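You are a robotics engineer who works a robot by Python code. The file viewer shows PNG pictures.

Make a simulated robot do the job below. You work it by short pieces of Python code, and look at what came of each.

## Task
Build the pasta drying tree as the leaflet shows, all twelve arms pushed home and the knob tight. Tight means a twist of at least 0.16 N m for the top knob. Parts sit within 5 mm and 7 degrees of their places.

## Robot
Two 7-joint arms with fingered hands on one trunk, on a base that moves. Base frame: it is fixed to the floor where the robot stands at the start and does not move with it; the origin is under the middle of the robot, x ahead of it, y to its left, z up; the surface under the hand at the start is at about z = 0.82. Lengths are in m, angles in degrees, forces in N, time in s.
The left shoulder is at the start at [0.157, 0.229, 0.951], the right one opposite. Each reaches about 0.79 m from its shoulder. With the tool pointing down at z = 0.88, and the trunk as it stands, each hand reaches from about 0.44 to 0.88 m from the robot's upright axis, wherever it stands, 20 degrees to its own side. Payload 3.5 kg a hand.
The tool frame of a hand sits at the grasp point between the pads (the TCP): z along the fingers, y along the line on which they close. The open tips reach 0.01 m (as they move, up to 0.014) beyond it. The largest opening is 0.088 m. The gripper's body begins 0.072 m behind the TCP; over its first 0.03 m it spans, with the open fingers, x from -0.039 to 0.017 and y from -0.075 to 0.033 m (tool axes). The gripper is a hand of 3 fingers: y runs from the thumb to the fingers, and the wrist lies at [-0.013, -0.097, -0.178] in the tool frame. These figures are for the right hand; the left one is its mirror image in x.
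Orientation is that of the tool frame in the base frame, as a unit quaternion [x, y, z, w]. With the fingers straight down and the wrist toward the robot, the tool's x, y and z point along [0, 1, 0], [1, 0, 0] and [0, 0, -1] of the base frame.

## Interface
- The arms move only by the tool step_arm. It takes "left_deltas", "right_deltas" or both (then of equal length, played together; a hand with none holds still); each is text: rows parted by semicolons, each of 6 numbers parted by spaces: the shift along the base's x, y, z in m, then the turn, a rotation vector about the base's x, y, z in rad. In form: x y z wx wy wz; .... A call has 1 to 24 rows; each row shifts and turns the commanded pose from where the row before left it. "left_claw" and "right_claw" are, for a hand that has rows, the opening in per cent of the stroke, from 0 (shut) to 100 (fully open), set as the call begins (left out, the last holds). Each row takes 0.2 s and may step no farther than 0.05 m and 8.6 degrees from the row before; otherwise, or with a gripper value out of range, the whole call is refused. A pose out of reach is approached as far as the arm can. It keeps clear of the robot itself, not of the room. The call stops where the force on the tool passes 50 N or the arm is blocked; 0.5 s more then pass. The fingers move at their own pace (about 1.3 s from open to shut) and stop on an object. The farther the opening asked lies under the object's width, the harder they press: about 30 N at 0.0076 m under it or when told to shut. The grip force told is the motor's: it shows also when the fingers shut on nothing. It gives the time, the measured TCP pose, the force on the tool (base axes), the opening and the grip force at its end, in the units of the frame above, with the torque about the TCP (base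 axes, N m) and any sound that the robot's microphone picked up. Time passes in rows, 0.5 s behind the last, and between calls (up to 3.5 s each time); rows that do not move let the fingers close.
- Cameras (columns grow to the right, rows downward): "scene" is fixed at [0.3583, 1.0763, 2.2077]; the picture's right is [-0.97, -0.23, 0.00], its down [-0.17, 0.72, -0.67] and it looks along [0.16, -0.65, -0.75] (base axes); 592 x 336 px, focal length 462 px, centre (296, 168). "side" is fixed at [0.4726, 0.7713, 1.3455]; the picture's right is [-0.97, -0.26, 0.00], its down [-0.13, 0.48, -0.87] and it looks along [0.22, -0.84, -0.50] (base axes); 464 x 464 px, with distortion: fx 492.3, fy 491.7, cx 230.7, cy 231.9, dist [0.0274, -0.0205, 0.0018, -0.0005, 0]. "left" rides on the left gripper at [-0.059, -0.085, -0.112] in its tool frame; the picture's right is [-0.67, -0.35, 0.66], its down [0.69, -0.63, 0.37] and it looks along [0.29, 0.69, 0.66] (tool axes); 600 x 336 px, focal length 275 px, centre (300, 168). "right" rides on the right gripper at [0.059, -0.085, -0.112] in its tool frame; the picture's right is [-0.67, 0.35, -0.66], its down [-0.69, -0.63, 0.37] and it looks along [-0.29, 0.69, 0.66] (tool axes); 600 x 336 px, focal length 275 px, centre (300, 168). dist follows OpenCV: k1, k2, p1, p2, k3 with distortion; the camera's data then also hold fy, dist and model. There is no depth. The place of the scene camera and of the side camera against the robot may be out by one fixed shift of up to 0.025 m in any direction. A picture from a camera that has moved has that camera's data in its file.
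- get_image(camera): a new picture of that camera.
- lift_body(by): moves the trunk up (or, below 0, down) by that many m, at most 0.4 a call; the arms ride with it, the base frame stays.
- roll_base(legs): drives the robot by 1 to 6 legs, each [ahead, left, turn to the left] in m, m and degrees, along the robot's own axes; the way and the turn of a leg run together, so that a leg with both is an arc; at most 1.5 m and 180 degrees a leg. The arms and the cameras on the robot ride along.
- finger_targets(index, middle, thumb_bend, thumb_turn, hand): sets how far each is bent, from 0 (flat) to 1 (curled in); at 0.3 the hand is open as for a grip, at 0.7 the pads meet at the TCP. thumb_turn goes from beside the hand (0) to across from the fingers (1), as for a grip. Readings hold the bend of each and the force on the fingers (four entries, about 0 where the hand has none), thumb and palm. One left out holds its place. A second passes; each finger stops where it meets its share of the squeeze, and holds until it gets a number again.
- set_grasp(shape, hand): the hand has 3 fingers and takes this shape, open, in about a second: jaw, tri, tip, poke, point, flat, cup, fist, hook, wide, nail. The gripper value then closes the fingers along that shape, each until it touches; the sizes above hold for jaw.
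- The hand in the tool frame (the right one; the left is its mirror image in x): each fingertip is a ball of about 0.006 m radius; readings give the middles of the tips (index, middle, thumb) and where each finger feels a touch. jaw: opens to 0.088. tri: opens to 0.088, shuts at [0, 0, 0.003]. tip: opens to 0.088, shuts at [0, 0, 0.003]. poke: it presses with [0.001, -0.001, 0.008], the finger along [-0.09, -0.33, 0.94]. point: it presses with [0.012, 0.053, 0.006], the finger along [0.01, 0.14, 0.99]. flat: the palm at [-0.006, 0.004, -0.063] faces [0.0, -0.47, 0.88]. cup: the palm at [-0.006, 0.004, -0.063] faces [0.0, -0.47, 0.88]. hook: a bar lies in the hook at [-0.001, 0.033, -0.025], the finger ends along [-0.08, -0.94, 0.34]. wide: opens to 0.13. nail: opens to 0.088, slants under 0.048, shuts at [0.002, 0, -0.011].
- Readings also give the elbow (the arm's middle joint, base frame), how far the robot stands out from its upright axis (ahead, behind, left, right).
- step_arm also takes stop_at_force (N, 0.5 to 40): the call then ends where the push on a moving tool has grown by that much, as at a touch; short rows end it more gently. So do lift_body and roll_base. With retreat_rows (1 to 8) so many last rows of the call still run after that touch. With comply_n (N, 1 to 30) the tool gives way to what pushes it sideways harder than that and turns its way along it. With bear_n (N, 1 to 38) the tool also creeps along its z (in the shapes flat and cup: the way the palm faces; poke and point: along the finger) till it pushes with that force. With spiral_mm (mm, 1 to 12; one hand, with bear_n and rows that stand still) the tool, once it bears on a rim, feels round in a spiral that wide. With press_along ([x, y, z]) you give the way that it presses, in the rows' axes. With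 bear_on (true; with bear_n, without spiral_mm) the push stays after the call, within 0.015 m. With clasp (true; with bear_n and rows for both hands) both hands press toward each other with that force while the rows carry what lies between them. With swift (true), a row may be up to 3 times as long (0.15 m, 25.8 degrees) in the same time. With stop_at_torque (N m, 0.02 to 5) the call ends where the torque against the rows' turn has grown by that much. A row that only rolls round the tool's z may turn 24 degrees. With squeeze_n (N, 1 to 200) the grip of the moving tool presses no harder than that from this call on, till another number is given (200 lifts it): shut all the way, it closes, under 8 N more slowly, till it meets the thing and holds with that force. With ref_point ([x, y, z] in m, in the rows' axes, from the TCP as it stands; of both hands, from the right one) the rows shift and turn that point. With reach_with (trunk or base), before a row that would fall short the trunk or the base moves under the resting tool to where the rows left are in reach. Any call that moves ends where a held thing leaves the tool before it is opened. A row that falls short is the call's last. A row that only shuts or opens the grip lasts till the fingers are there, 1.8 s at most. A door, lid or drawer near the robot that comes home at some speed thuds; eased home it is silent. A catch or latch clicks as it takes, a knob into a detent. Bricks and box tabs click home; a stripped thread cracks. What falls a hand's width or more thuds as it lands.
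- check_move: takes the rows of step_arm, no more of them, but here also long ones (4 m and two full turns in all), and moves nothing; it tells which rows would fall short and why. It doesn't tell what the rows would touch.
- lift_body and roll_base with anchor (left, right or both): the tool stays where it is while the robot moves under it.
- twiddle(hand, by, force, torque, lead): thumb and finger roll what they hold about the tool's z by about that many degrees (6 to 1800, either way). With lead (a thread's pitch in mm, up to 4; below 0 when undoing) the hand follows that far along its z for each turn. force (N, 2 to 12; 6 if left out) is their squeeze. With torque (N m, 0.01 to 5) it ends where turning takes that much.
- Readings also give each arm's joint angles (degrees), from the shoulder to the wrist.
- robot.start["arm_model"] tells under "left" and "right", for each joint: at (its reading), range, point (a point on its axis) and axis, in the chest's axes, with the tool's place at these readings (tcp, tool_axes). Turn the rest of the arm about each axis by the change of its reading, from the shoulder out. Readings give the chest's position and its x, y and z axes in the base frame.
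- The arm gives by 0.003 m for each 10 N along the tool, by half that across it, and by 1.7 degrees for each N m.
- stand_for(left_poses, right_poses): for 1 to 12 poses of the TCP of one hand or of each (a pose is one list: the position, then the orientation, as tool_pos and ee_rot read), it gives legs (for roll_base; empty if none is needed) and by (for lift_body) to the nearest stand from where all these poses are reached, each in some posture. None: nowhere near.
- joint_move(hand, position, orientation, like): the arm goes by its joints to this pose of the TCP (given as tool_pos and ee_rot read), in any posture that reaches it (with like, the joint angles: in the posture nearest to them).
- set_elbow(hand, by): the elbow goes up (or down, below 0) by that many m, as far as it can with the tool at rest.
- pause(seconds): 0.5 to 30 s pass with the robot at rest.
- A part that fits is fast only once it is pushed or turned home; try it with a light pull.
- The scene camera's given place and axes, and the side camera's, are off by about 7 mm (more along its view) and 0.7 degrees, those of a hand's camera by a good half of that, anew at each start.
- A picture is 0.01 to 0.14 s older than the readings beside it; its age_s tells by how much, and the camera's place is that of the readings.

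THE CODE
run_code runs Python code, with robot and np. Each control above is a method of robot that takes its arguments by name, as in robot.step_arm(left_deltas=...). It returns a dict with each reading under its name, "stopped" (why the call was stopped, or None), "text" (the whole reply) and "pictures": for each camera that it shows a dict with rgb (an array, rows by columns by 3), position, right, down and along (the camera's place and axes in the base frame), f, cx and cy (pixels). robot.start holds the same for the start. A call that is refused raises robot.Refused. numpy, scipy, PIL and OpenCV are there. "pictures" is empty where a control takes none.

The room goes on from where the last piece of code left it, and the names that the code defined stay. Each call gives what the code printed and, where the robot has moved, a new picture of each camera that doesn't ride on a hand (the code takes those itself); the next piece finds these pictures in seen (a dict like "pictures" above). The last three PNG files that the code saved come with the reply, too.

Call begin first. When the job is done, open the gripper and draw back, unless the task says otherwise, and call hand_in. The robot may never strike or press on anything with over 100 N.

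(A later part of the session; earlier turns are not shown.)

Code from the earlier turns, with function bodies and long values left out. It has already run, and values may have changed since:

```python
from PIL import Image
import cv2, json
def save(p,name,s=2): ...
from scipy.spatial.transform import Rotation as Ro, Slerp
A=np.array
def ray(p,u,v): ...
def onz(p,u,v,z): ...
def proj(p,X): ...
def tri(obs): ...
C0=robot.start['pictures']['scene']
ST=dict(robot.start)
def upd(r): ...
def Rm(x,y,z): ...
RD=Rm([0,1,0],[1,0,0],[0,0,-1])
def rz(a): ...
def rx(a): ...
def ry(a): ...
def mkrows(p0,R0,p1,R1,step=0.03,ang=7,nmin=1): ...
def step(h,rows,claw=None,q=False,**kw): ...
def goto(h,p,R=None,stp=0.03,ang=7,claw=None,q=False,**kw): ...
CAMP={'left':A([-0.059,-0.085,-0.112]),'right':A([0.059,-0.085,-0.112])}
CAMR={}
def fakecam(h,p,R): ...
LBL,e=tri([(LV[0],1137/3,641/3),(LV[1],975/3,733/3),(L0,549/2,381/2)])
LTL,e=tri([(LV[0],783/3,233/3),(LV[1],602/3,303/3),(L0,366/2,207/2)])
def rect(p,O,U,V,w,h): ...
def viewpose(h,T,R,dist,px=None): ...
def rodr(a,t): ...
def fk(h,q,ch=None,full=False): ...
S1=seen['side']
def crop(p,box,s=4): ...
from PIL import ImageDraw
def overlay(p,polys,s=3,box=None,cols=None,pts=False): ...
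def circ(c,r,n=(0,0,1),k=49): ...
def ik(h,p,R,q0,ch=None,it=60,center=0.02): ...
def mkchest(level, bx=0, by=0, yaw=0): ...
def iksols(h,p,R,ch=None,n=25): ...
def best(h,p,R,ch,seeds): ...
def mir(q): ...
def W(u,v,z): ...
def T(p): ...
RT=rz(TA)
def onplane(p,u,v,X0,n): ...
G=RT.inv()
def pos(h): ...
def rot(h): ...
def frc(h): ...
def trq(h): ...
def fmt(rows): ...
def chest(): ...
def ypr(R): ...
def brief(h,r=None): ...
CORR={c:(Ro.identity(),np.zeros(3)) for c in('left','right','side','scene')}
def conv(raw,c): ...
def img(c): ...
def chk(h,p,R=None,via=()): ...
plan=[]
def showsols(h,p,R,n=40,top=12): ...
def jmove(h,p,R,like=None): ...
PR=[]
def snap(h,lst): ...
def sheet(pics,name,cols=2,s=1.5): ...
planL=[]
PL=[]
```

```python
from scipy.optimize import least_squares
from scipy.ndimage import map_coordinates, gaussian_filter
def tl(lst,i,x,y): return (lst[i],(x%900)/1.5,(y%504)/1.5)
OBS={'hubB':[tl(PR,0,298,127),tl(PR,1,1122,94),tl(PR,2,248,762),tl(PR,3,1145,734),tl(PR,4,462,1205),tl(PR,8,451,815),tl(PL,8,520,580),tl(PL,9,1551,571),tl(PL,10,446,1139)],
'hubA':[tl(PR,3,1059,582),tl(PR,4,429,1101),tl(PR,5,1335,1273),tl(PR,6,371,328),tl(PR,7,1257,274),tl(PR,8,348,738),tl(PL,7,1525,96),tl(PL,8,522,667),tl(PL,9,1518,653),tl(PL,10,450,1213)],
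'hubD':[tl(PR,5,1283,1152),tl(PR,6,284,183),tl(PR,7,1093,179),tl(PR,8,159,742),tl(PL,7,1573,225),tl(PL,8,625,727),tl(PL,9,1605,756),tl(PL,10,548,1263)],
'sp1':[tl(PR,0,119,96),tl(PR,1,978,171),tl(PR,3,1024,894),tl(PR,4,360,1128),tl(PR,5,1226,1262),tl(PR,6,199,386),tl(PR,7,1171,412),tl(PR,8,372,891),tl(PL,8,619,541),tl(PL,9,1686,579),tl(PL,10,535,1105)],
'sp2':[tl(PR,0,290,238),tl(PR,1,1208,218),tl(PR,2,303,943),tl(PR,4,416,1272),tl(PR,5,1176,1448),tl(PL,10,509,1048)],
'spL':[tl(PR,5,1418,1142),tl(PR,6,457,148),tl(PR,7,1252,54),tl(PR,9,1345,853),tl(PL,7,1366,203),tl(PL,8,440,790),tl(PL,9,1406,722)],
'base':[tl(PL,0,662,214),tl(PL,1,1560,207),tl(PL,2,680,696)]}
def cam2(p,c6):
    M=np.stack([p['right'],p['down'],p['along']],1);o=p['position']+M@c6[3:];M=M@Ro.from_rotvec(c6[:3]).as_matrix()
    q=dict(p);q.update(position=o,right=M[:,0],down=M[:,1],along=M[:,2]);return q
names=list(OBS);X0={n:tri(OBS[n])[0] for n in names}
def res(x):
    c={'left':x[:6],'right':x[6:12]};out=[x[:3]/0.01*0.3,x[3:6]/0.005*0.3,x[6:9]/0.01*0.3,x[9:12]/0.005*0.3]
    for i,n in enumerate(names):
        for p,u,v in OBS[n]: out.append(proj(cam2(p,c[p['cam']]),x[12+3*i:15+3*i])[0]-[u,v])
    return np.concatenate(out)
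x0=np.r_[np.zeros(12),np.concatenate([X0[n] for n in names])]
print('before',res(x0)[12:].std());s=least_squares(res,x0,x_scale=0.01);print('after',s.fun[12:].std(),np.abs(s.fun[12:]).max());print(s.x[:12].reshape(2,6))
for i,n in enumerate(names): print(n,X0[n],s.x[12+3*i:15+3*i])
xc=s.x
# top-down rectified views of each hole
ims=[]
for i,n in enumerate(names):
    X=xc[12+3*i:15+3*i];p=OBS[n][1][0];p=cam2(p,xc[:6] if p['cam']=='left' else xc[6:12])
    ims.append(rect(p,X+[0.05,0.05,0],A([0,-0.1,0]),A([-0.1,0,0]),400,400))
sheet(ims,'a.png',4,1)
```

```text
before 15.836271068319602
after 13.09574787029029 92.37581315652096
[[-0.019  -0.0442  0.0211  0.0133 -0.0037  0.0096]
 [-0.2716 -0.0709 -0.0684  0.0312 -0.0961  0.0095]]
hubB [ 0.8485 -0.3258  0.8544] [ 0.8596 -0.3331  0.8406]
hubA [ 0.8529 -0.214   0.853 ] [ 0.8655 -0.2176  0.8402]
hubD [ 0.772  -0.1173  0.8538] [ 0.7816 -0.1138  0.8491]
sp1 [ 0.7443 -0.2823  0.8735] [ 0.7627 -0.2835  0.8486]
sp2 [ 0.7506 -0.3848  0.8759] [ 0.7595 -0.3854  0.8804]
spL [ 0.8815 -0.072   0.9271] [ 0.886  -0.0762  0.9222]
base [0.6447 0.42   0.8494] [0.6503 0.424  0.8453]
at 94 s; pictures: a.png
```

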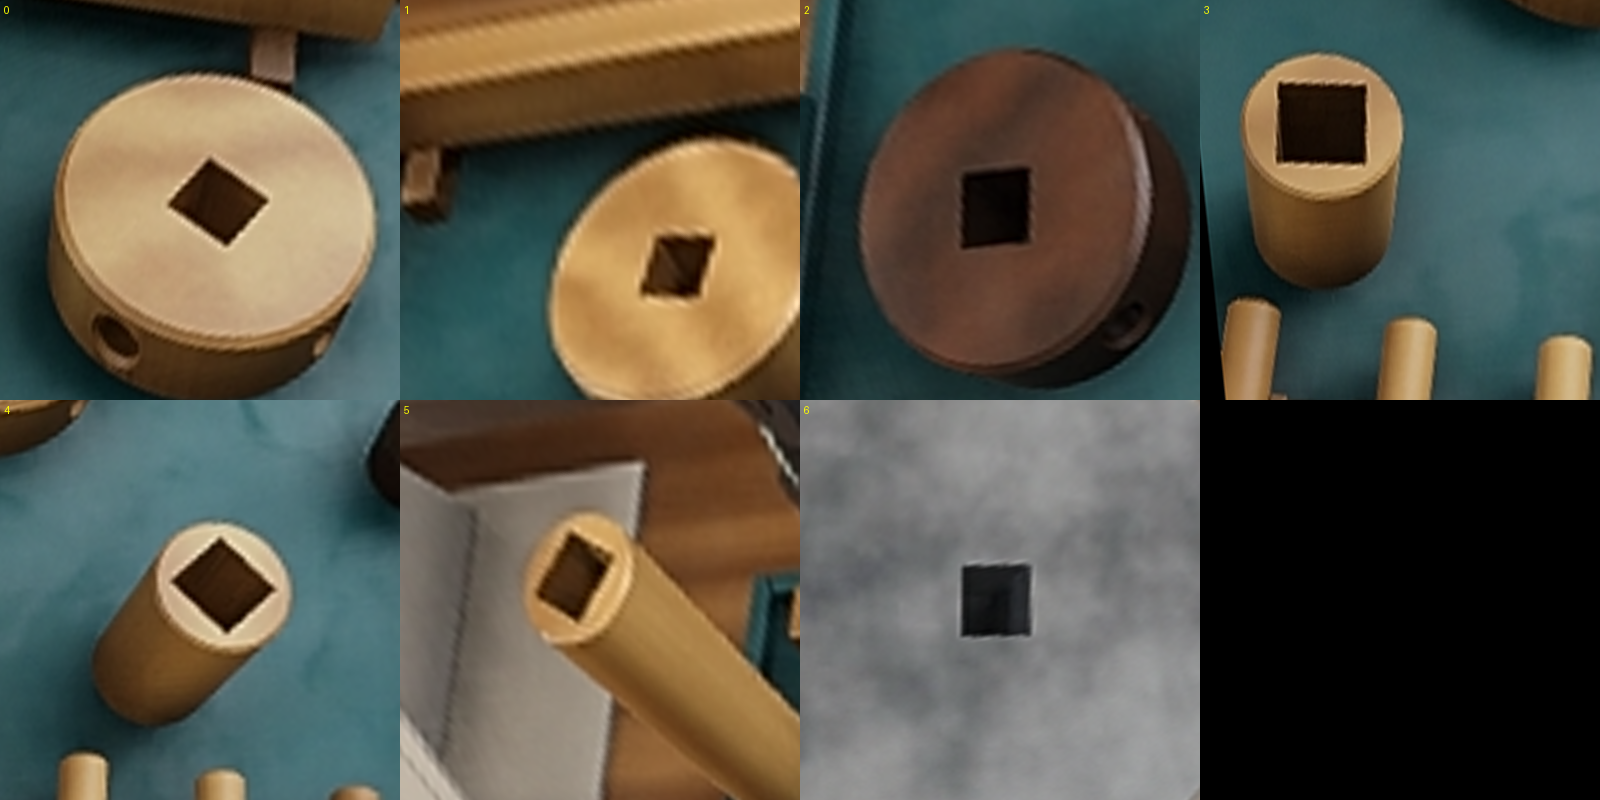

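```python
for n in names: print(n,[tuple(e) for e in A(tri(OBS[n])[1]).tolist()])
```

```text
hubB [(-0.5, -0.2), (2.9, 1.6), (4.5, -0.3), (1.8, -2.5), (0.6, -1.6), (0.6, -2.0), (1.3, 0.4), (2.4, 1.7), (1.2, 0.3)]
hubA [(4.2, 2.2), (0.3, -0.0), (0.6, -1.9), (1.0, -1.9), (2.6, -0.6), (2.8, 0.2), (2.2, 0.6), (1.4, -0.2), (1.7, 1.9), (0.8, 0.6)]
hubD [(0.4, -0.7), (1.9, -0.7), (4.7, 0.7), (5.8, -0.7), (2.4, 1.6), (2.2, 0.1), (3.8, 2.4), (0.4, 0.4)]
sp1 [(17.6, 19.0), (30.5, 10.8), (-86.3, -128.5), (4.5, 13.4), (-3.9, 10.7), (-0.8, 15.6), (10.2, 13.9), (11.9, 5.4), (1.1, -4.2), (3.9, -3.8), (-1.1, -2.0)]
sp2 [(-0.3, 0.2), (2.4, 2.9), (4.4, -1.6), (-0.3, -0.8), (3.7, -4.3), (0.8, 1.2)]
spL [(-0.2, -0.0), (0.3, -1.2), (2.3, 1.2), (2.0, -0.2), (0.2, 1.6), (1.1, -0.5), (-0.1, 2.5)]
base [(-0.1, 1.3), (-0.1, -0.7), (-0.8, 0.1)]
at 94 s; pictures: none, as the robot has not moved
```

```python
OBS['sp2'].append(OBS['sp1'].pop(2))
X0={n:tri(OBS[n])[0] for n in names}
x0=np.r_[np.zeros(12),np.concatenate([X0[n] for n in names])]
print('before',res(x0)[12:].std());s=least_squares(res,x0,x_scale=0.01);print('after',s.fun[12:].std(),np.abs(s.fun[12:]).max());print(s.x[:12].reshape(2,6))
for i,n in enumerate(names): print(n,X0[n],s.x[12+3*i:15+3*i],[tuple(e) for e in A(tri(OBS[n])[1]).tolist()][-1])
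xc=s.x
ims=[]
for i,n in enumerate(names):
    X=xc[12+3*i:15+3*i];p=OBS[n][2][0];p=cam2(p,xc[:6] if p['cam']=='left' else xc[6:12])
    ims.append(rect(p,X+[0.05,0.05,0],A([0,-0.1,0]),A([-0.1,0,0]),400,400))
sheet(ims,'a.png',4,1)
```

```text
before 2.038355805591115
after 0.6796095443593921 2.3050008334315635
[[-0.0006  0.0078 -0.0007 -0.0053  0.0012 -0.0038]
 [-0.0011 -0.0048 -0.0049  0.0057 -0.0031  0.0039]]
hubB [ 0.8485 -0.3258  0.8544] [ 0.8511 -0.3275  0.8562] (1.2, 0.3)
hubA [ 0.8529 -0.214   0.853 ] [ 0.8549 -0.2134  0.8557] (0.8, 0.6)
hubD [ 0.772  -0.1173  0.8538] [ 0.7742 -0.1167  0.8553] (0.4, 0.4)
sp1 [ 0.7433 -0.2678  0.8779] [ 0.7462 -0.2684  0.8811] (0.2, 1.2)
sp2 [ 0.7497 -0.3848  0.8764] [ 0.7524 -0.3854  0.8814] (5.6, -3.6)
spL [ 0.8815 -0.072   0.9271] [ 0.8837 -0.0711  0.9294] (-0.1, 2.5)
base [0.6447 0.42   0.8494] [0.645  0.4207 0.8493] (-0.8, 0.1)
at 94 s; pictures: a.png
```

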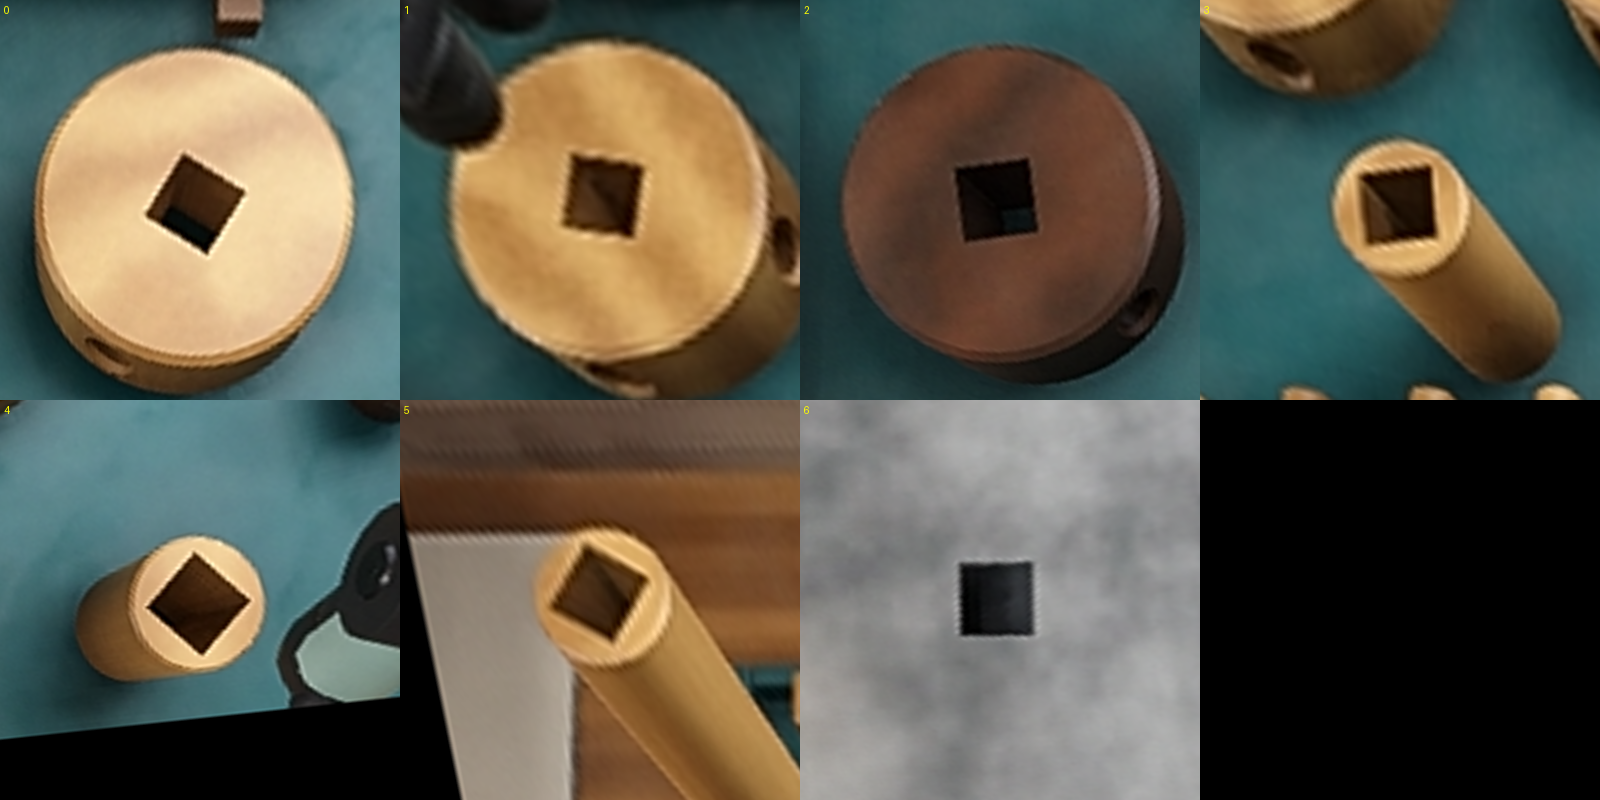

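```python
def edges(p,P,Tn,R=3,sign=0,chan=None,thr=4,pen=0.0):
    """P 3D points, Tn 3D tangents; returns found px, normals, strength"""
    q=proj(p,P);t=proj(p,P+1e-4*Tn)-q;t/=np.linalg.norm(t,axis=1)[:,None];n=np.stack([t[:,1],-t[:,0]],1)
    s=np.arange(-R-1,R+1.01,0.25)
    I=p['rgb'].astype(float);H,Wd=I.shape[:2]
    chs=[I@A([.3,.59,.11])] if (sign and chan is None) else ([I@A(chan)] if chan is not None else [I[...,k] for k in range(3)])
    gs=[]
    for C in chs:
        pr=0
        for o in(-1,0,1):
            xy=q[:,None]+s[None,:,None]*n[:,None]+o*t[:,None]-0.5
            pr=pr+map_coordinates(C,[xy[...,1],xy[...,0]],order=1,mode='nearest')/3
        gs.append(gaussian_filter(pr,(0,2.4),order=(0,1),mode='nearest')*4)
    g=gs[0]*sign if np.any(sign) and np.isscalar(sign) else np.sqrt(sum(a*a for a in gs)/len(gs))
    g2=g*(1-pen*np.abs(s)/R);g2[:,:4]=-1e9;g2[:,-4:]=-1e9
    k=g2.argmax(1);i=np.arange(len(q));a,b,c=g[i,k-1],g[i,k],g[i,k+1]
    den=a-2*b+c;off=np.where(den<-1e-9,0.5*(a-c)/np.where(den<-1e-9,den,-1),0).clip(-1,1)
    d=s[k]+off*0.25
    ok=(b>thr)&(k>4)&(k<len(s)-5)&(q[:,0]>3)&(q[:,0]<Wd-3)&(q[:,1]>3)&(q[:,1]<H-3)
    return q+d[:,None]*n,n,ok,d
def square(c,a,w,k=5,f=0.7,Rr=None):
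    P=[];Tn=[]
    for j in range(4):
        an=np.radians(a)+j*np.pi/2;e=A([np.cos(an),np.sin(an),0]);t=A([-e[1],e[0],0])
        for s in np.linspace(-f,f,k): P.append(w/2*(e+s*t));Tn.append(t)
    P=A(P);Tn=A(Tn)
    if Rr is not None: P=Rr.apply(P);Tn=Rr.apply(Tn)
    return A(c)+P,Tn
def sqpoly(c,a,w,Rr=None):
    P=A([[np.cos(t),np.sin(t),0] for t in np.radians(a+45+90*np.arange(5))])*w/np.sqrt(2)
    return A(c)+(P if Rr is None else Rr.apply(P))
# rect view: right=-v, up=+u  -> ccw angle in image == ccw angle in world
ang0={'hubB':-32,'hubA':-8,'hubD':9,'sp1':7,'sp2':-42,'spL':-30,'base':0}
par={n:np.r_[xc[12+3*i:15+3*i],ang0[n],0.0185] for i,n in enumerate(names)}
cc={'left':xc[:6].copy(),'right':xc[6:12].copy()}
def sqmeas():
    M=[]
    for n in names:
        for p,u,v in OBS[n]:
            pc=cam2(p,cc[p['cam']]);P,Tn=square(par[n][:3],par[n][3],par[n][4])
            q,nn,ok,d=edges(pc,P,Tn,R=3,sign=-1 if 0 else 0)
            if ok.sum()>12: M.append((n,p,q,nn,ok))
    return M
def res2(x,M):
    c={'left':x[:6],'right':x[6:12]};out=[x[:3]/0.01,x[3:6]/0.005,x[6:9]/0.01,x[9:12]/0.005]
    for n,p,q,nn,ok in M:
        y=x[12+5*names.index(n):][:5];P,Tn=square(y[:3],y[3],y[4])
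        out.append((((proj(cam2(p,c[p['cam']]),P)-q)*nn).sum(1))[ok])
    return np.concatenate(out)
for it in range(3):
    M=sqmeas();x=np.r_[cc['left'],cc['right'],np.concatenate([par[n] for n in names])]
    s=least_squares(res2,x,args=(M,),x_scale='jac',loss='soft_l1',f_scale=0.7)
    cc={'left':s.x[:6],'right':s.x[6:12]};par={n:s.x[12+5*i:][:5] for i,n in enumerate(names)}
    print(s.fun[12:].std(),cc)
for n in names: print(n,par[n])
byv={}
for n,p,q,nn,ok in M:
    P,Tn=square(par[n][:3],par[n][3],par[n][4]);r=((q-proj(cam2(p,cc[p['cam']]),P))*nn).sum(1)[ok]
    d=np.linalg.lstsq(nn[ok],r,rcond=None)[0];k=p['cam'][0]+str([id(a) for a in (PL if p['cam']=='left' else PR)].index(id(p)))
    byv.setdefault(k,[]).append((n,d.round(1).tolist()))
for k in byv: print(k,byv[k])
```

```text
0.5200977619424697 {'left': array([-0.0027,  0.004 ,  0.0045, -0.0034,  0.0002, -0.0037]), 'right': array([ 0.0003, -0.0007, -0.0075,  0.0032, -0.0029,  0.0048])}
0.5129108604642592 {'left': array([-0.0029,  0.0043,  0.0047, -0.0035,  0.0002, -0.0037]), 'right': array([ 0.0004, -0.0007, -0.0074,  0.0032, -0.0029,  0.0048])}
0.5128641865956547 {'left': array([-0.0029,  0.0043,  0.0047, -0.0035,  0.0002, -0.0037]), 'right': array([ 0.0004, -0.0007, -0.0074,  0.0032, -0.0029,  0.0048])}
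hubB [  0.8509  -0.3273   0.855  -31.9557   0.0181]
hubA [ 0.855  -0.2137  0.8547 -7.7442  0.0182]
hubD [ 0.7742 -0.1166  0.8541  7.6742  0.0184]
sp1 [ 0.7463 -0.2679  0.8788  6.4008  0.0184]
sp2 [  0.7529  -0.386    0.8792 -41.2229   0.0185]
spL [  0.8843  -0.0713   0.9287 -28.7327   0.0182]
base [0.6452 0.4209 0.8473 0.6086 0.0184]
r0 [('hubB', [1.4, 0.0]), ('sp1', [1.3, -0.4]), ('sp2', [1.5, 0.0])]
r1 [('hubB', [0.2, 0.3]), ('sp1', [0.4, -0.3]), ('sp2', [-0.1, -0.2])]
r2 [('hubB', [-1.7, -0.1]), ('sp2', [-1.5, 1.0])]
r3 [('hubB', [0.6, 0.2]), ('hubA', [-0.0, -0.1]), ('sp2', [0.2, 0.4])]
r4 [('hubB', [-0.9, -0.4]), ('hubA', [-1.1, -0.5]), ('sp1', [-1.3, -1.0]), ('sp2', [-1.1, -0.8])]
r8 [('hubB', [0.2, 0.2]), ('hubA', [0.1, 0.5]), ('hubD', [0.3, 0.9]), ('sp1', [0.4, 0.4])]
l8 [('hubB', [0.0, 0.0]), ('hubA', [-0.1, 0.2]), ('hubD', [-0.4, 0.3]), ('sp1', [0.3, 0.4]), ('spL', [-0.3, 0.3])]
l9 [('hubB', [0.1, -0.2]), ('hubA', [-0.1, -0.2]), ('hubD', [-0.3, -0.3]), ('sp1', [0.0, 0.2]), ('spL', [-0.2, -0.2])]
l10 [('hubB', [-0.0, 0.1]), ('hubA', [-0.1, 0.3]), ('hubD', [0.0, 0.3]), ('sp1', [0.2, 0.2]), ('sp2', [-1.0, -0.4])]
r5 [('hubA', [0.3, -0.0]), ('hubD', [0.1, -0.2]), ('sp1', [0.2, -0.4]), ('sp2', [0.1, -0.0]), ('spL', [-0.1, 0.1])]
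r6 [('hubA', [0.3, 0.4]), ('hubD', [-0.1, -0.0]), ('sp1', [-0.1, 0.4]), ('spL', [-0.1, 0.1])]
r7 [('hubA', [-0.2, -0.3]), ('hubD', [-0.8, -0.8]), ('sp1', [-0.5, -0.3]), ('spL', [-0.3, -0.4])]
l7 [('hubA', [0.1, -0.0]), ('hubD', [-0.1, -0.0]), ('spL', [0.2, -0.0])]
r9 [('spL', [0.1, 0.0])]
l0 [('base', [-0.1, -0.8])]
l1 [('base', [0.1, 0.4])]
l2 [('base', [0.3, 0.0])]
at 94 s; pictures: none, as the robot has not moved
```

```python
goto('right',(0.757,-0.26,1.02),rz(25)*RD)
REP=[]
for k,d in enumerate([(0,0,0),(0.02,0,0),(0.02,0,0),(-0.02,0,0),(0,0.02,0),(0,-0.02,0),(0,0,0.02),(0,0,0.02),(0,0,-0.02),(0,0,0),(0,0,0)]):
    d=A(d,float)
    step('right',[np.r_[d,0,0,0],np.r_[-d,0,0,0],np.zeros(6)],q=True)
    p1=pos('right');p=img('right');REP.append(p)
    # image shift against first
    g0=cv2.cvtColor(REP[0]['rgb'],cv2.COLOR_RGB2GRAY)[20:300,20:260].astype(np.float32);g1=cv2.cvtColor(p['rgb'],cv2.COLOR_RGB2GRAY)[20:300,20:260].astype(np.float32)
    wm=np.eye(2,3,dtype=np.float32);_,wm=cv2.findTransformECC(g0,g1,wm,cv2.MOTION_TRANSLATION,(3,50,1e-5),None,5)
    X=par['hubD'][:3]
    print(d,p1,ypr(rot('right')),'img shift',wm[:,2].round(2),'pred',(proj(p,X)-proj(REP[0],X))[0].round(2),p['age_s'])
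```

```text
right t=96 pos [ 0.7598 -0.2607  1.0223] ypr [24.8 -0.1 -0.1] F [ 0.1 -0.1  0.7] T [ 0.   -0.01  0.  ] open 0.0877 grip 0.1 q [67, 69, -35, 99, 102, -87, 42]
[0. 0. 0.] [ 0.7594 -0.2611  1.0226] [24.8 -0.2 -0. ] img shift [0. 0.] pred [0. 0.] 0.035
[0.02 0.   0.  ] [ 0.758  -0.2601  1.0233] [24.8 -0.4 -0.1] img shift [0.52 0.21] pred [2.78 0.32] 0.046
[0.02 0.   0.  ] [ 0.7589 -0.2594  1.0203] [24.8 -0.3 -0. ] img shift [0.93 0.44] pred [0.95 0.47] 0.042
[-0.02  0.    0.  ] [ 0.7595 -0.2606  1.0205] [24.9 -0.3 -0. ] img shift [ 1.46 -0.95] pred [ 1.38 -1.52] 0.021
[0.   0.02 0.  ] [ 0.757  -0.2606  1.0204] [24.8 -0.3 -0. ] img shift [ 1.87 -1.27] pred [ 2.36 -1.89] 0.033
[ 0.   -0.02  0.  ] [ 0.758  -0.2602  1.0202] [24.9 -0.4 -0.1] img shift [ 1.72 -0.75] pred [ 1.33 -1.54] 0.029
[0.   0.   0.02] [ 0.7576 -0.2602  1.0197] [24.9 -0.3 -0. ] img shift [ 2.4  -1.06] pred [ 2.05 -1.65] 0.025
[0.   0.   0.02] [ 0.7583 -0.259   1.0202] [24.8 -0.3 -0. ] img shift [ 2.27 -0.13] pred [2.35 0.22] 0.022
[ 0.    0.   -0.02] [ 0.7583 -0.2599  1.0214] [24.8 -0.3 -0. ] img shift [ 1.32 -0.67] pred [ 2.29 -0.24] 0.018
[0. 0. 0.] [ 0.7574 -0.2597  1.0213] [24.8 -0.3 -0. ] img shift [ 1.28 -0.32] pred [2.41 0.1 ] 0.031
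[0. 0. 0.] [ 0.7574 -0.2596  1.0213] [24.8 -0.3 -0. ] img shift [ 1.35 -0.26] pred [2.48 0.21] 0.028
at 107 s; pictures: scene, side
```

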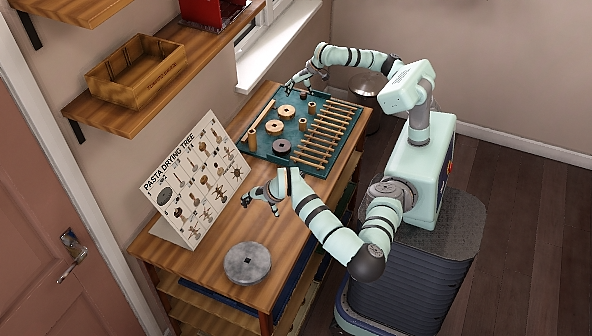

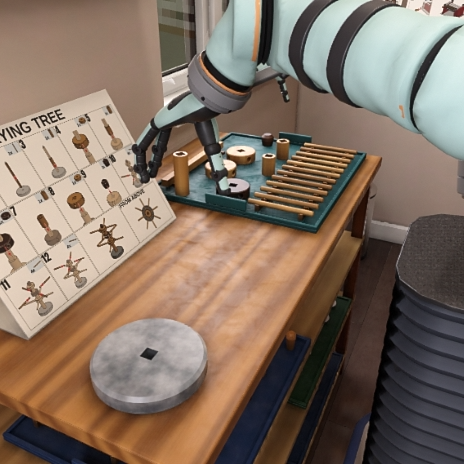

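```python
Sx=conv(S1,'side');Cx=conv(C0,'scene')
LO=T(LTL);LU=A([0,-0.42,0]);LVv=T(LBL)-T(LTL)
def pcam(p): return cam2(p,cc[p['cam']]) if p['cam'] in cc else p
views=PL[:7]+PR[9:12]+[Sx,Cx]
w,h=840,604
def handmask(c):
    m=np.ones((336,600),np.uint8)
    poly=A([[0,150],[150,120],[210,106],[305,148],[305,185],[285,190],[315,245],[380,295],[380,336],[0,336]])
    if c=='right': poly=A([600,0])+poly*A([-1,1]);poly[-3:-1,1]=[300,336];poly[-3:-1,0]=[215,215]
    if c in('left','right'): cv2.fillPoly(m,[poly.astype(np.int32)],0)
    return m
RV=[];RMk=[]
for p in views:
    pc=pcam(p);RV.append(cv2.cvtColor(rect(pc,LO,LU,LVv,w,h),cv2.COLOR_RGB2GRAY))
    pm=dict(pc);pm['rgb']=handmask(p['cam']) if p['cam'] in('left','right') else np.ones(p['rgb'].shape[:2],np.uint8);RMk.append(cv2.erode(rect(pm,LO,LU,LVv,w,h),np.ones((5,5))))
tracks=[]
for y in range(60,h-55,80):
  for x in range(70,w-55,88):
    val=[i for i in range(len(views)) if RMk[i][y-52:y+52,x-52:x+52].min()>0]
    if len(val)<3: continue
    sharp=[cv2.Laplacian(cv2.GaussianBlur(RV[i][y-36:y+36,x-36:x+36],(0,0),1),cv2.CV_32F).std() if views[i]['cam'] in('left','right') else 0 for i in val];ref=val[int(np.argmax(sharp))]
    tp=cv2.GaussianBlur(RV[ref],(0,0),2)[y-36:y+36,x-36:x+36]
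    if tp.std()<12: continue
    ob=[]
    for i in val:
        Rr=16 if views[i]['cam'] in('left','right') else 24
        if y-36-Rr<0 or x-36-Rr<0: continue
        m=cv2.matchTemplate(cv2.GaussianBlur(RV[i],(0,0),2)[y-36-Rr:y+36+Rr,x-36-Rr:x+36+Rr],tp,cv2.TM_CCOEFF_NORMED);a,b=np.unravel_index(m.argmax(),m.shape)
        if m.max()<0.85 or not(0<a<m.shape[0]-1 and 0<b<m.shape[1]-1): continue
        dy=a-Rr+0.5*(m[a-1,b]-m[a+1,b])/(m[a-1,b]-2*m[a,b]+m[a+1,b]);dx=b-Rr+0.5*(m[a,b-1]-m[a,b+1])/(m[a,b-1]-2*m[a,b]+m[a,b+1])
        X=LO+(x+dx)/(w-1)*LU+(y+dy)/(h-1)*LVv;ob.append((views[i],)+tuple(proj(pcam(views[i]),X)[0]))
    if len(ob)>=3: tracks.append((LO+x/(w-1)*LU+y/(h-1)*LVv,ob))
print(len(tracks),[sum(any(o[0] is v for o in ob) for X,ob in tracks) for v in views])
# hole centres as point tracks
for n in names:
    ob=[]
    for nn_,p,q,nn,ok in M:
        if nn_!=n: continue
        P,Tn=square(par[n][:3],par[n][3],par[n][4]);r=((q-proj(pcam(p),P))*nn).sum(1)[ok];d=np.linalg.lstsq(nn[ok],r,rcond=None)[0]
        ob.append((p,)+tuple(proj(pcam(p),par[n][:3])[0]+d))
    sd={'base':(447/3,1062/3),'hubD':(700/3,554/3),'spL':(542/3,461/3),'hubA':(662/3,495/3),'hubB':(723/3,452/3),'sp1':(805/3,466/3),'sp2':(849/3,422/3)}
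    sc={'base':(742/3,781/3),'hubD':(845/3,436/3),'spL':(756/3,394/3),'hubA':(823/3,377/3),'hubB':(859/3,330/3),'sp1':(907/3,360/3),'sp2':(936/3,312/3)}
    ob+=[(Sx,)+sd[n],(Cx,)+sc[n]]
    tracks.append((par[n][:3],ob))
allv=PL+PR+[Sx,Cx];vid={id(p):i for i,p in enumerate(allv)};cams=['left','right','side','scene']
nv=len(allv);nt=len(tracks)
byview=[[] for p in allv]
for j,(X,ob) in enumerate(tracks):
    for p,u,v in ob: byview[vid[id(p)]].append((j,u,v))
byview=[A(b) for b in byview]
def res3(x,raw=False):
    c=x[:24].reshape(4,6);d=x[24:24+6*nv].reshape(nv,6);X=x[24+6*nv:].reshape(nt,3)
    out=[(c/A([[.006]*3+[.004]*3]*2+[[.012]*3+[.015]*3]*2)).ravel(),(d/A([.0007]*3+[.0008]*3)).ravel()];rr=[]
    for i,p in enumerate(allv):
        b=byview[i]
        if len(b)==0: continue
        pc=cam2(p,c[cams.index(p['cam'])]+d[i]);rr.append((proj(pc,X[b[:,0].astype(int)])-b[:,1:]).ravel()/0.3)
    return np.concatenate(rr) if raw else np.concatenate(out+rr)
x=np.r_[cc['left'],cc['right'],np.zeros(12+6*nv),np.concatenate([t[0] for t in tracks])]
s=least_squares(res3,x,x_scale=0.001,loss='soft_l1',f_scale=2,max_nfev=40)
print(res3(s.x,True).std()*0.3);cov=np.linalg.inv(s.jac.T@s.jac)
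print(s.x[:24].reshape(4,6));print(np.sqrt(np.diag(cov))[:24].reshape(4,6));print(s.x[24:24+6*nv].reshape(nv,6).std(0))
XT=s.x[24+6*nv:].reshape(nt,3)
for i,n in enumerate(names): print(n,XT[nt-7+i],np.sqrt(np.diag(cov))[24+6*nv+3*(nt-7+i):][:3])
BA=s
```

```text
50 [3, 15, 5, 21, 22, 16, 18, 20, 27, 21, 45, 0]
0.08318210920631537
[[-0.0057  0.0032  0.0059 -0.0031 -0.0006 -0.0033]
 [ 0.0016  0.0015 -0.0041  0.0025 -0.0016  0.0058]
 [-0.0001 -0.003   0.0011  0.0059  0.0024  0.0231]
 [ 0.0107 -0.0021 -0.002   0.0043 -0.0159  0.0161]]
[[0.0014 0.0014 0.0011 0.0008 0.0008 0.001 ]
 [0.0017 0.0016 0.0012 0.001  0.0009 0.0009]
 [0.0018 0.0016 0.002  0.0018 0.0022 0.0016]
 [0.0058 0.005  0.0045 0.0092 0.0109 0.0076]]
[0.0001 0.0002 0.0001 0.0007 0.0005 0.0004]
hubB [ 0.8515 -0.3278  0.854 ] [0.0005 0.0005 0.0014]
hubA [ 0.8555 -0.214   0.8539] [0.0005 0.0005 0.0013]
hubD [ 0.7746 -0.1168  0.8539] [0.0004 0.0005 0.0013]
sp1 [ 0.7466 -0.2679  0.878 ] [0.0004 0.0005 0.0013]
sp2 [ 0.7529 -0.3863  0.8784] [0.0005 0.0005 0.0014]
spL [ 0.885  -0.0719  0.928 ] [0.0005 0.0005 0.0013]
base [0.6456 0.4211 0.8463] [0.0006 0.0006 0.0015]
at 107 s; pictures: none, as the robot has not moved
```

```python
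C6=BA.x[:24].reshape(4,6);D6=BA.x[24:24+6*nv].reshape(nv,6)
for i,c in enumerate(cams): CORR[c]=(Ro.from_rotvec(C6[i,:3]),C6[i,3:].copy())
PLc=[cam2(p,C6[0]+D6[i]) for i,p in enumerate(PL)];PRc=[cam2(p,C6[1]+D6[len(PL)+i]) for i,p in enumerate(PR)]
Sc=conv(S1,'side');Cc=conv(C0,'scene')
for i,n in enumerate(names): par[n][:3]=XT[nt-7+i]
# tool->camera (true)
for h_,lst in(('left',PLc),('right',PRc)):
    CAMR[h_]=Ro.from_matrix(np.mean([p['tool'][h_][1].inv().as_matrix()@np.stack([p['right'],p['down'],p['along']],1) for p in lst],0)).as_matrix()
    raw=[conv(p['raw'],h_) for p in lst];o=A([p['tool'][h_][1].inv().apply(r['position']-p['tool'][h_][0]) for p,r in zip(lst,raw)]);CAMP[h_]=o.mean(0);print(h_,o.mean(0),o.std(0))
sheet([crop(PRc[2],(170,90,260,160),8),crop(PRc[3],(190,120,280,190),8),crop(PRc[7],(200,55,290,125),8),crop(PLc[9],(290,130,380,200),8),crop(PRc[2],(230,205,320,275),8),crop(PRc[3],(170,250,260,320),8)],'a.png',3,0.8)
```

```text
left [-0.0589 -0.085  -0.1155] [0.0014 0.001  0.0007]
right [ 0.0559 -0.0788 -0.1102] [0.0008 0.0011 0.0007]
at 107 s; pictures: a.png
```

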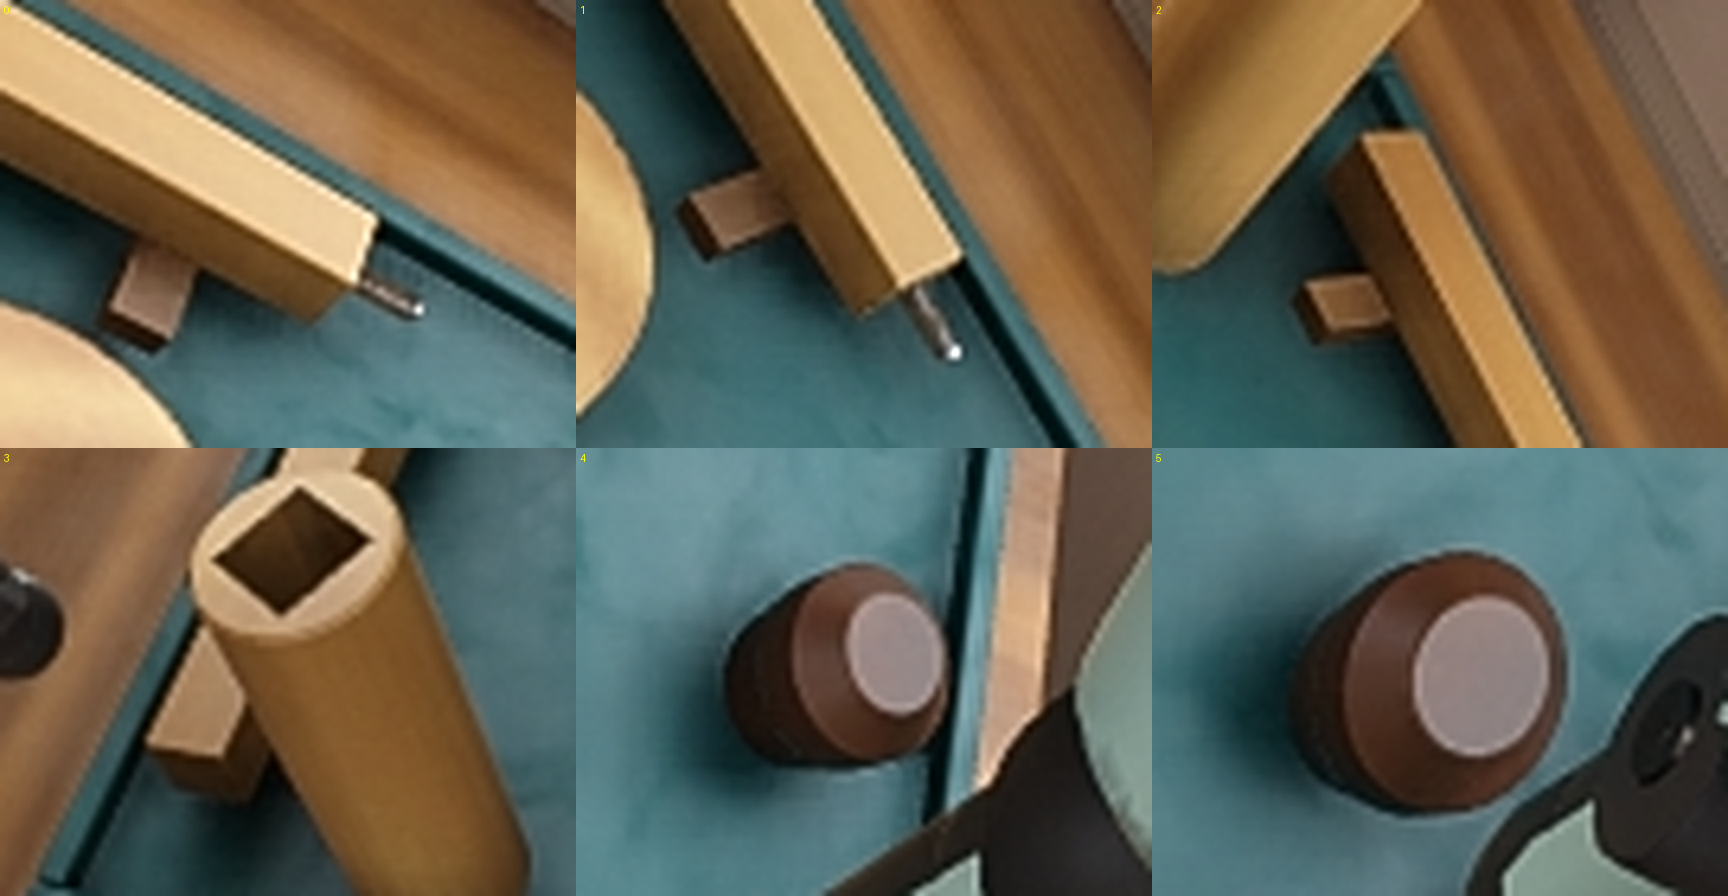

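```python
def o_(p,org,x,y,s=6.4): return (p,org[0]+x/s,org[1]+y/s)
a=lambda x,y:o_(PRc[2],(170,90),x,y);b=lambda x,y:o_(PRc[3],(190,120),x-576,y);c=lambda x,y:o_(PRc[7],(200,55),x-1152,y);d=lambda x,y:o_(PLc[9],(290,130),x,y-448)
for n,ob in dict(Rtf=[a(378,215),b(962,259)],Rtn=[a(357,281),b(901,289)],Rbn=[a(313,324),b(860,319)],stud=[a(422,311),b(957,358)],Ltn=[c(1362,133),d(220,759)],Ltf=[c(1420,132),d(146,743)],Lbn=[c(1327,182),d(246,803)],
  knob=[o_(PRc[2],(230,205),894-576,653-448),o_(PRc[3],(170,250),1481-1152,676-448),tl(PRc,0,404,258),tl(PRc,1,1286,177)]).items(): print(n,tri(ob))
sheet([rect(PRc[4],A([0.76,-0.03,0.842]),A([0,-0.48,0]),A([-0.24,0,0]),1440,720),rect(PLc[10],A([0.76,-0.03,0.842]),A([0,-0.48,0]),A([-0.24,0,0]),1440,720)],'a.png',1,1)
```

```text
Rtf (array([ 0.9458, -0.3716,  0.8519]), [array([-0.2,  0.3]), array([ 0.3, -0.2])])
Rtn (array([ 0.929 , -0.3717,  0.8521]), [array([-0.2,  0.4]), array([ 0.4, -0.2])])
Rbn (array([ 0.9289, -0.3717,  0.8353]), [array([ 0.1, -0.2]), array([-0.2,  0.1])])
stud (array([ 0.9364, -0.3879,  0.8456]), [array([ 0.1, -0.1]), array([-0.1,  0.1])])
Ltn (array([ 0.9262, -0.0736,  0.8537]), [array([-0.1,  0. ]), array([-0.1, -0.1])])
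Ltf (array([ 0.9432, -0.0738,  0.8537]), [array([ 0.2, -0. ]), array([0.1, 0.1])])
Lbn (array([ 0.9272, -0.0743,  0.8359]), [array([-0.2,  0. ]), array([-0.1, -0.1])])
knob (array([ 0.8303, -0.4656,  0.8575]), [array([-1.7, -0.1]), array([-1.1, -0.5]), array([1.7, 0.2]), array([0.7, 0.2])])
at 107 s; pictures: a.png
```

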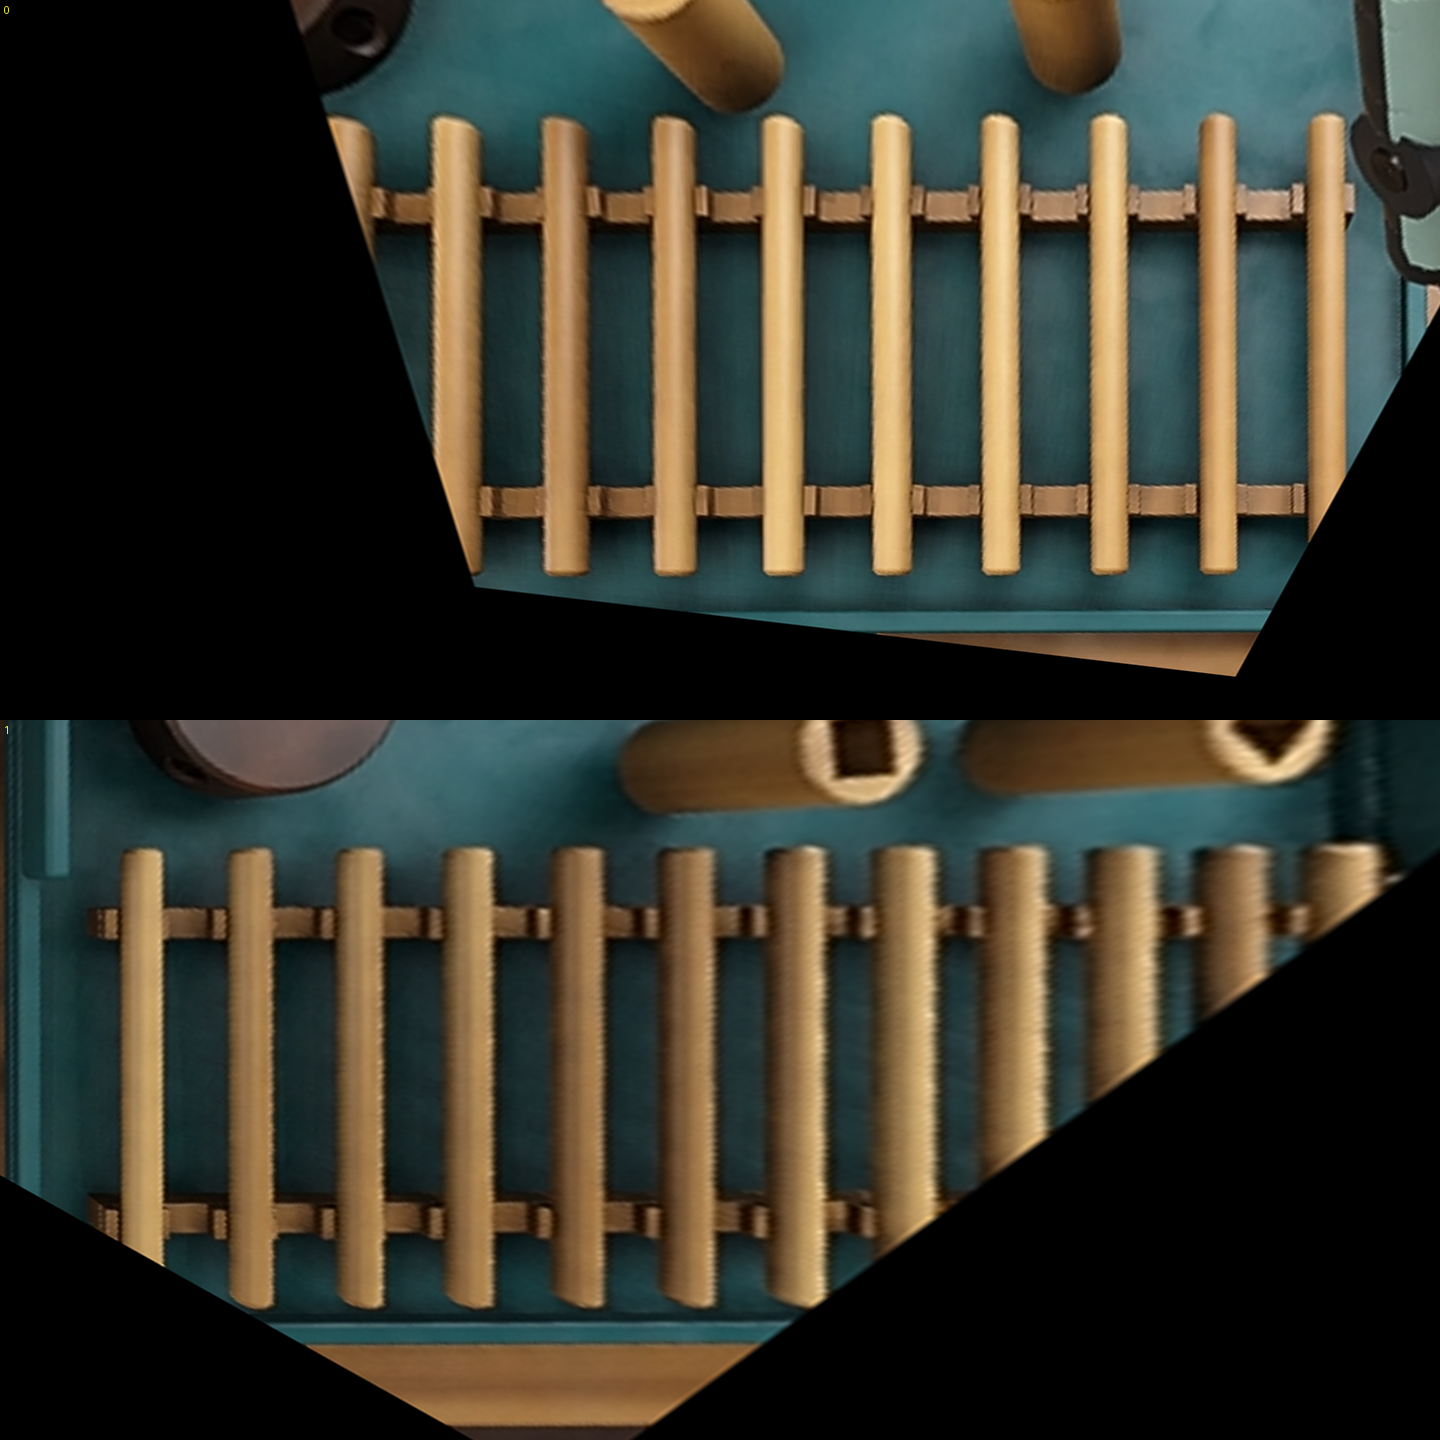

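```python
EST={h:pos(h) for h in('left','right')}
def mpos(h): return G.apply(A(ST[h+'_tool_pos'],float))
def pos(h): return EST[h].copy()
def upd(r,pred=None):
    old={h:mpos(h) for h in EST}
    for k,v in r.items():
        if k!='pictures': ST[k]=v
    for h in EST:
        m=mpos(h);pr=EST[h] if (pred is None or h not in pred) else pred[h]
        if pr is None or np.linalg.norm(m-pr)>0.004: EST[h]=m
        elif pred is not None and h in pred: EST[h]=pr+0.35*(m-pr)
        elif np.linalg.norm(m-old[h])>3e-4: EST[h]=pr+0.2*(m-pr)
    return r
def step(h,rows,claw=None,q=False,**kw):
    r=None;rows=[A(a,float) for a in rows]
    if 'press_along' in kw: kw['press_along']=[float(a) for a in RT.apply(kw['press_along'])]
    if 'ref_point' in kw: kw['ref_point']=[float(a) for a in RT.apply(kw['ref_point'])]
    for i in range(0,len(rows),24):
        a={h+'_deltas':fmt(rows[i:i+24])}
        if claw is not None: a[h+'_claw']=float(claw)
        r=robot.step_arm(**a,**kw)
        special=r['stopped'] or any(k in kw for k in('bear_n','comply_n','ref_point'))
        upd(r,{h:None if special else EST[h]+np.sum(rows[i:i+24],0)[:3]})
        if r['stopped']: break
    if not q or r['stopped']: brief(h,r)
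    return r
def jmove(h,p,R,like=None):
    kw={} if like is None else dict(like=[float(a) for a in like])
    r=upd(robot.joint_move(hand=h,position=list(map(float,RT.apply(p))),orientation=list(map(float,(RT*R).as_quat())),**kw),{h:A(p,float)});brief(h,r);return r
def move(h,d,stp=0.03,**kw): return step(h,mkrows(np.zeros(3),RD,d,RD,stp),**kw)
def still(h,n=3,**kw): return step(h,[np.zeros(6)]*n,**kw)
def fmean(h,t=0.6):
    upd(robot.pause(seconds=t));return frc(h)
def shape(h,s): return upd(robot.set_grasp(shape=s,hand=h))
goto('right',(0.62,-0.4,1.05),RD,q=True)
showsols('left',(0.645,0.52,0.9),RD,top=6);showsols('left',(0.655,0.29,0.835),RD,top=6)
print(chk('left',(0.655,0.29,0.835),RD,[((0.645,0.53,0.95),RD),((0.645,0.53,0.835),RD)]))
```

```text
45 [ -6.  99.   0.  99. 100. -43.  23.] [0.27 0.54 1.15]
45 [  3.  73.  16.  99.  92. -75.  27.] [0.26 0.53 1.03]
44 [  14.   51.   29.  100.   87. -104.   27.] [0.3  0.48 0.94]
39 [  6. 108. -20. 100. 106. -32.  19.] [0.29 0.53 1.19]
38 [ 22. 109. -37. 101. 106. -30.  19.] [0.29 0.53 1.2 ]
37 [ 40. 110. -55. 102. 106. -30.  18.] [0.29 0.53 1.2 ]
21 [  19.   41.   -5.  123.   62. -105.   62.] [0.33 0.43 0.89]
21 [  23.    3.   18.  123.   49. -123.   34.] [0.34 0.26 0.83]
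21 [ 25.  63. -23. 123.  63. -88.  75.] [0.35 0.49 0.98]
20 [ 50.  82. -59. 124.  58. -68.  90.] [0.38 0.51 1.09]
19 [  96.   83. -115.  125.   46.  -52.  108.] [0.42 0.49 1.19]
13 [ 28. -10.  28. 123. 134. 124. 114.] [0.36 0.19 0.84]
every row is in reach
at 109 s; pictures: scene, side
```

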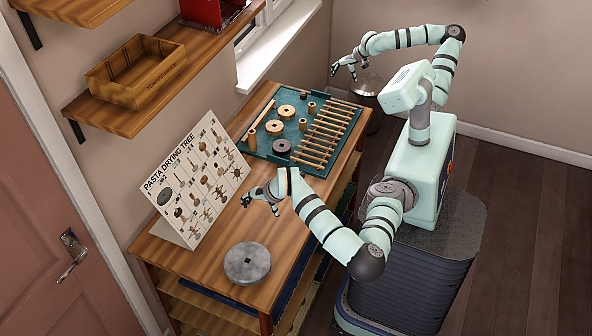

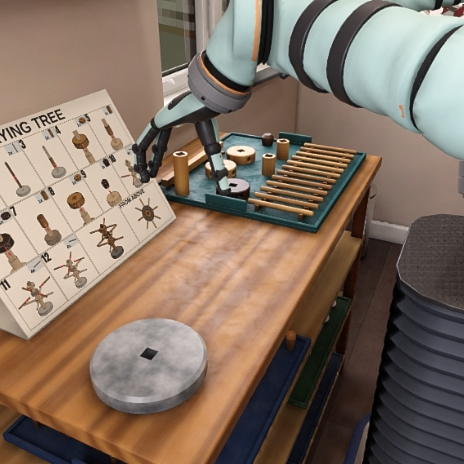

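```python
jmove('left',(0.645,0.525,0.95),RD,like=[20,85,-10,100,98,-60,25])
goto('left',(0.645,0.525,0.845),RD)
print('F0',fmean('left'))
r=move('left',(0,0,-0.03),stp=0.002,stop_at_force=3)
print('F',fmean('left'),mpos('left'),ST['left_finger forces'],ST['left_fingertips'])
print(r['text'])
p=img('left');overlay(p,[circ(par['base'][:3],0.075),circ(par['base'][:3]-[0,0,0.026],0.08),sqpoly(par['base'][:3],par['base'][3],0.0184)]+[pos('left')+rot('left').apply(t) for t in ST['left_fingertips']],2).save('a.png')
move('left',(0,0,0.006))
```

```text
left t=112 pos [0.6449 0.5246 0.9503] ypr [-0.3 -0.1  0.2] F [ 1.2 -0.5 -0.5] T [-0.   -0.03  0.01] open 0.0878 grip 0.1 q [-5, 87, 18, 98, 102, -67, 25]
left t=114 pos [0.6446 0.5257 0.844 ] ypr [ 0.1  0.2 -0.1] F [ 0.2 -0.3 -0.3] T [0.01 0.01 0.02] open 0.0878 grip 0.0 q [0, 76, 4, 95, 88, -57, 21]
F0 [-0.2816 -0.6638  0.7   ]
left t=117 pos [0.6449 0.5243 0.8291] ypr [ 0.2 -0.1 -0.1] F [-0.7 -0.2  1.8] T [ 0.01 -0.09  0.04] open 0.0880 grip 0.0 q [0, 75, 3, 95, 86, -56, 21] STOPPED: stopped in row 10 (left hand): the force on the tool changed by as much as was asked; the commanded pose now lies on the row's line, as far along as the tool got
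F [-0.9269 -0.4805  0.8   ] [0.6448 0.5244 0.8291] [0.0, 1.7, 0.0, 0.1, 0.0, 0.0] [[-0.0046, 0.0485, 0.0029], [0.0091, 0.0501, 0.0029], [0.0001, -0.0504, 0.0012]]
clock: 116.7
left_tool_pos: [0.731, 0.3955, 0.8291]
left_ee_rot: [0.769, 0.64, 0.0, 0.001]
left_wrist_force: [-0.7, -0.1, 1.8]
left_wrist_torque: [-0.01, -0.09, 0.04]
left_opening: 0.088
left_grasp_force: 0.0
left_shape: jaw
left_bend: [0.3, 0.3, 0.3, 0.97]
left_finger forces: [0.0, 1.7, 0.0, 0.0, 0.0, 0.0]
left_fingertips: [[-0.0046, 0.0485, 0.0029], [0.0091, 0.0501, 0.0029], [0.0001, -0.0504, 0.0012]]
left_touch: [-, [0.0073, 0.0515, 0.0095], -]
left_joint angles: [0.5, 75.1, 3.3, 95.2, 86.0, -56.5, 21.3]
left_elbow: [0.3537, 0.4755, 1.0422]
right_tool_pos: [0.5336, -0.5084, 1.0497]
right_ee_rot: [0.771, 0.637, -0.002, 0.002]
right_wrist_force: [0.0, -0.1, -1.0]
right_wrist_torque: [0.05, 0.01, 0.01]
right_opening: 0.0877
right_grasp_force: 0.0
right_shape: jaw
right_bend: [0.3, 0.3, 0.3, 0.97]
right_finger forces: [0.1, 0.1, 0.1, 0.0, 0.0, 0.1]
right_fingertips: [[0.005, 0.0493, 0.0019], [-0.0085, 0.0496, 0.0028], [0.0001, -0.0496, 0.0012]]
right_joint angles: [43.8, 123.0, -32.9, 122.3, 111.9, -52.9, 47.5]
right_elbow: [0.1565, -0.5381, 1.2738]
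left joints allow a turn about the tool's z of: [240.0, -100.0]
trunk travel left (down, up): [-0.203, 0.251]
robot x, y, heading: [0.1795, -0.0352, -10.8]
stands out: [0.526, 0.247, 0.607, 0.576]
chest position: [0.2011, -0.0391, 1.1253]
chest axes: [[0.9681, -0.1851, -0.1687], [0.1878, 0.9822, -0.0001], [0.1657, -0.0315, 0.9857]]
stopped in row 10 (left hand): the force on the tool changed by as much as was asked; the commanded pose now lies on the row's line, as far along as the tool got
left t=118 pos [0.6446 0.5245 0.8346] ypr [0.2 0.  0. ] F [-0.6 -0.8  0.7] T [-0.01 -0.04  0.  ] open 0.0876 grip 0.0 q [0, 75, 3, 95, 86, -57, 21]
at 118 s; pictures: scene, side, a.png
```

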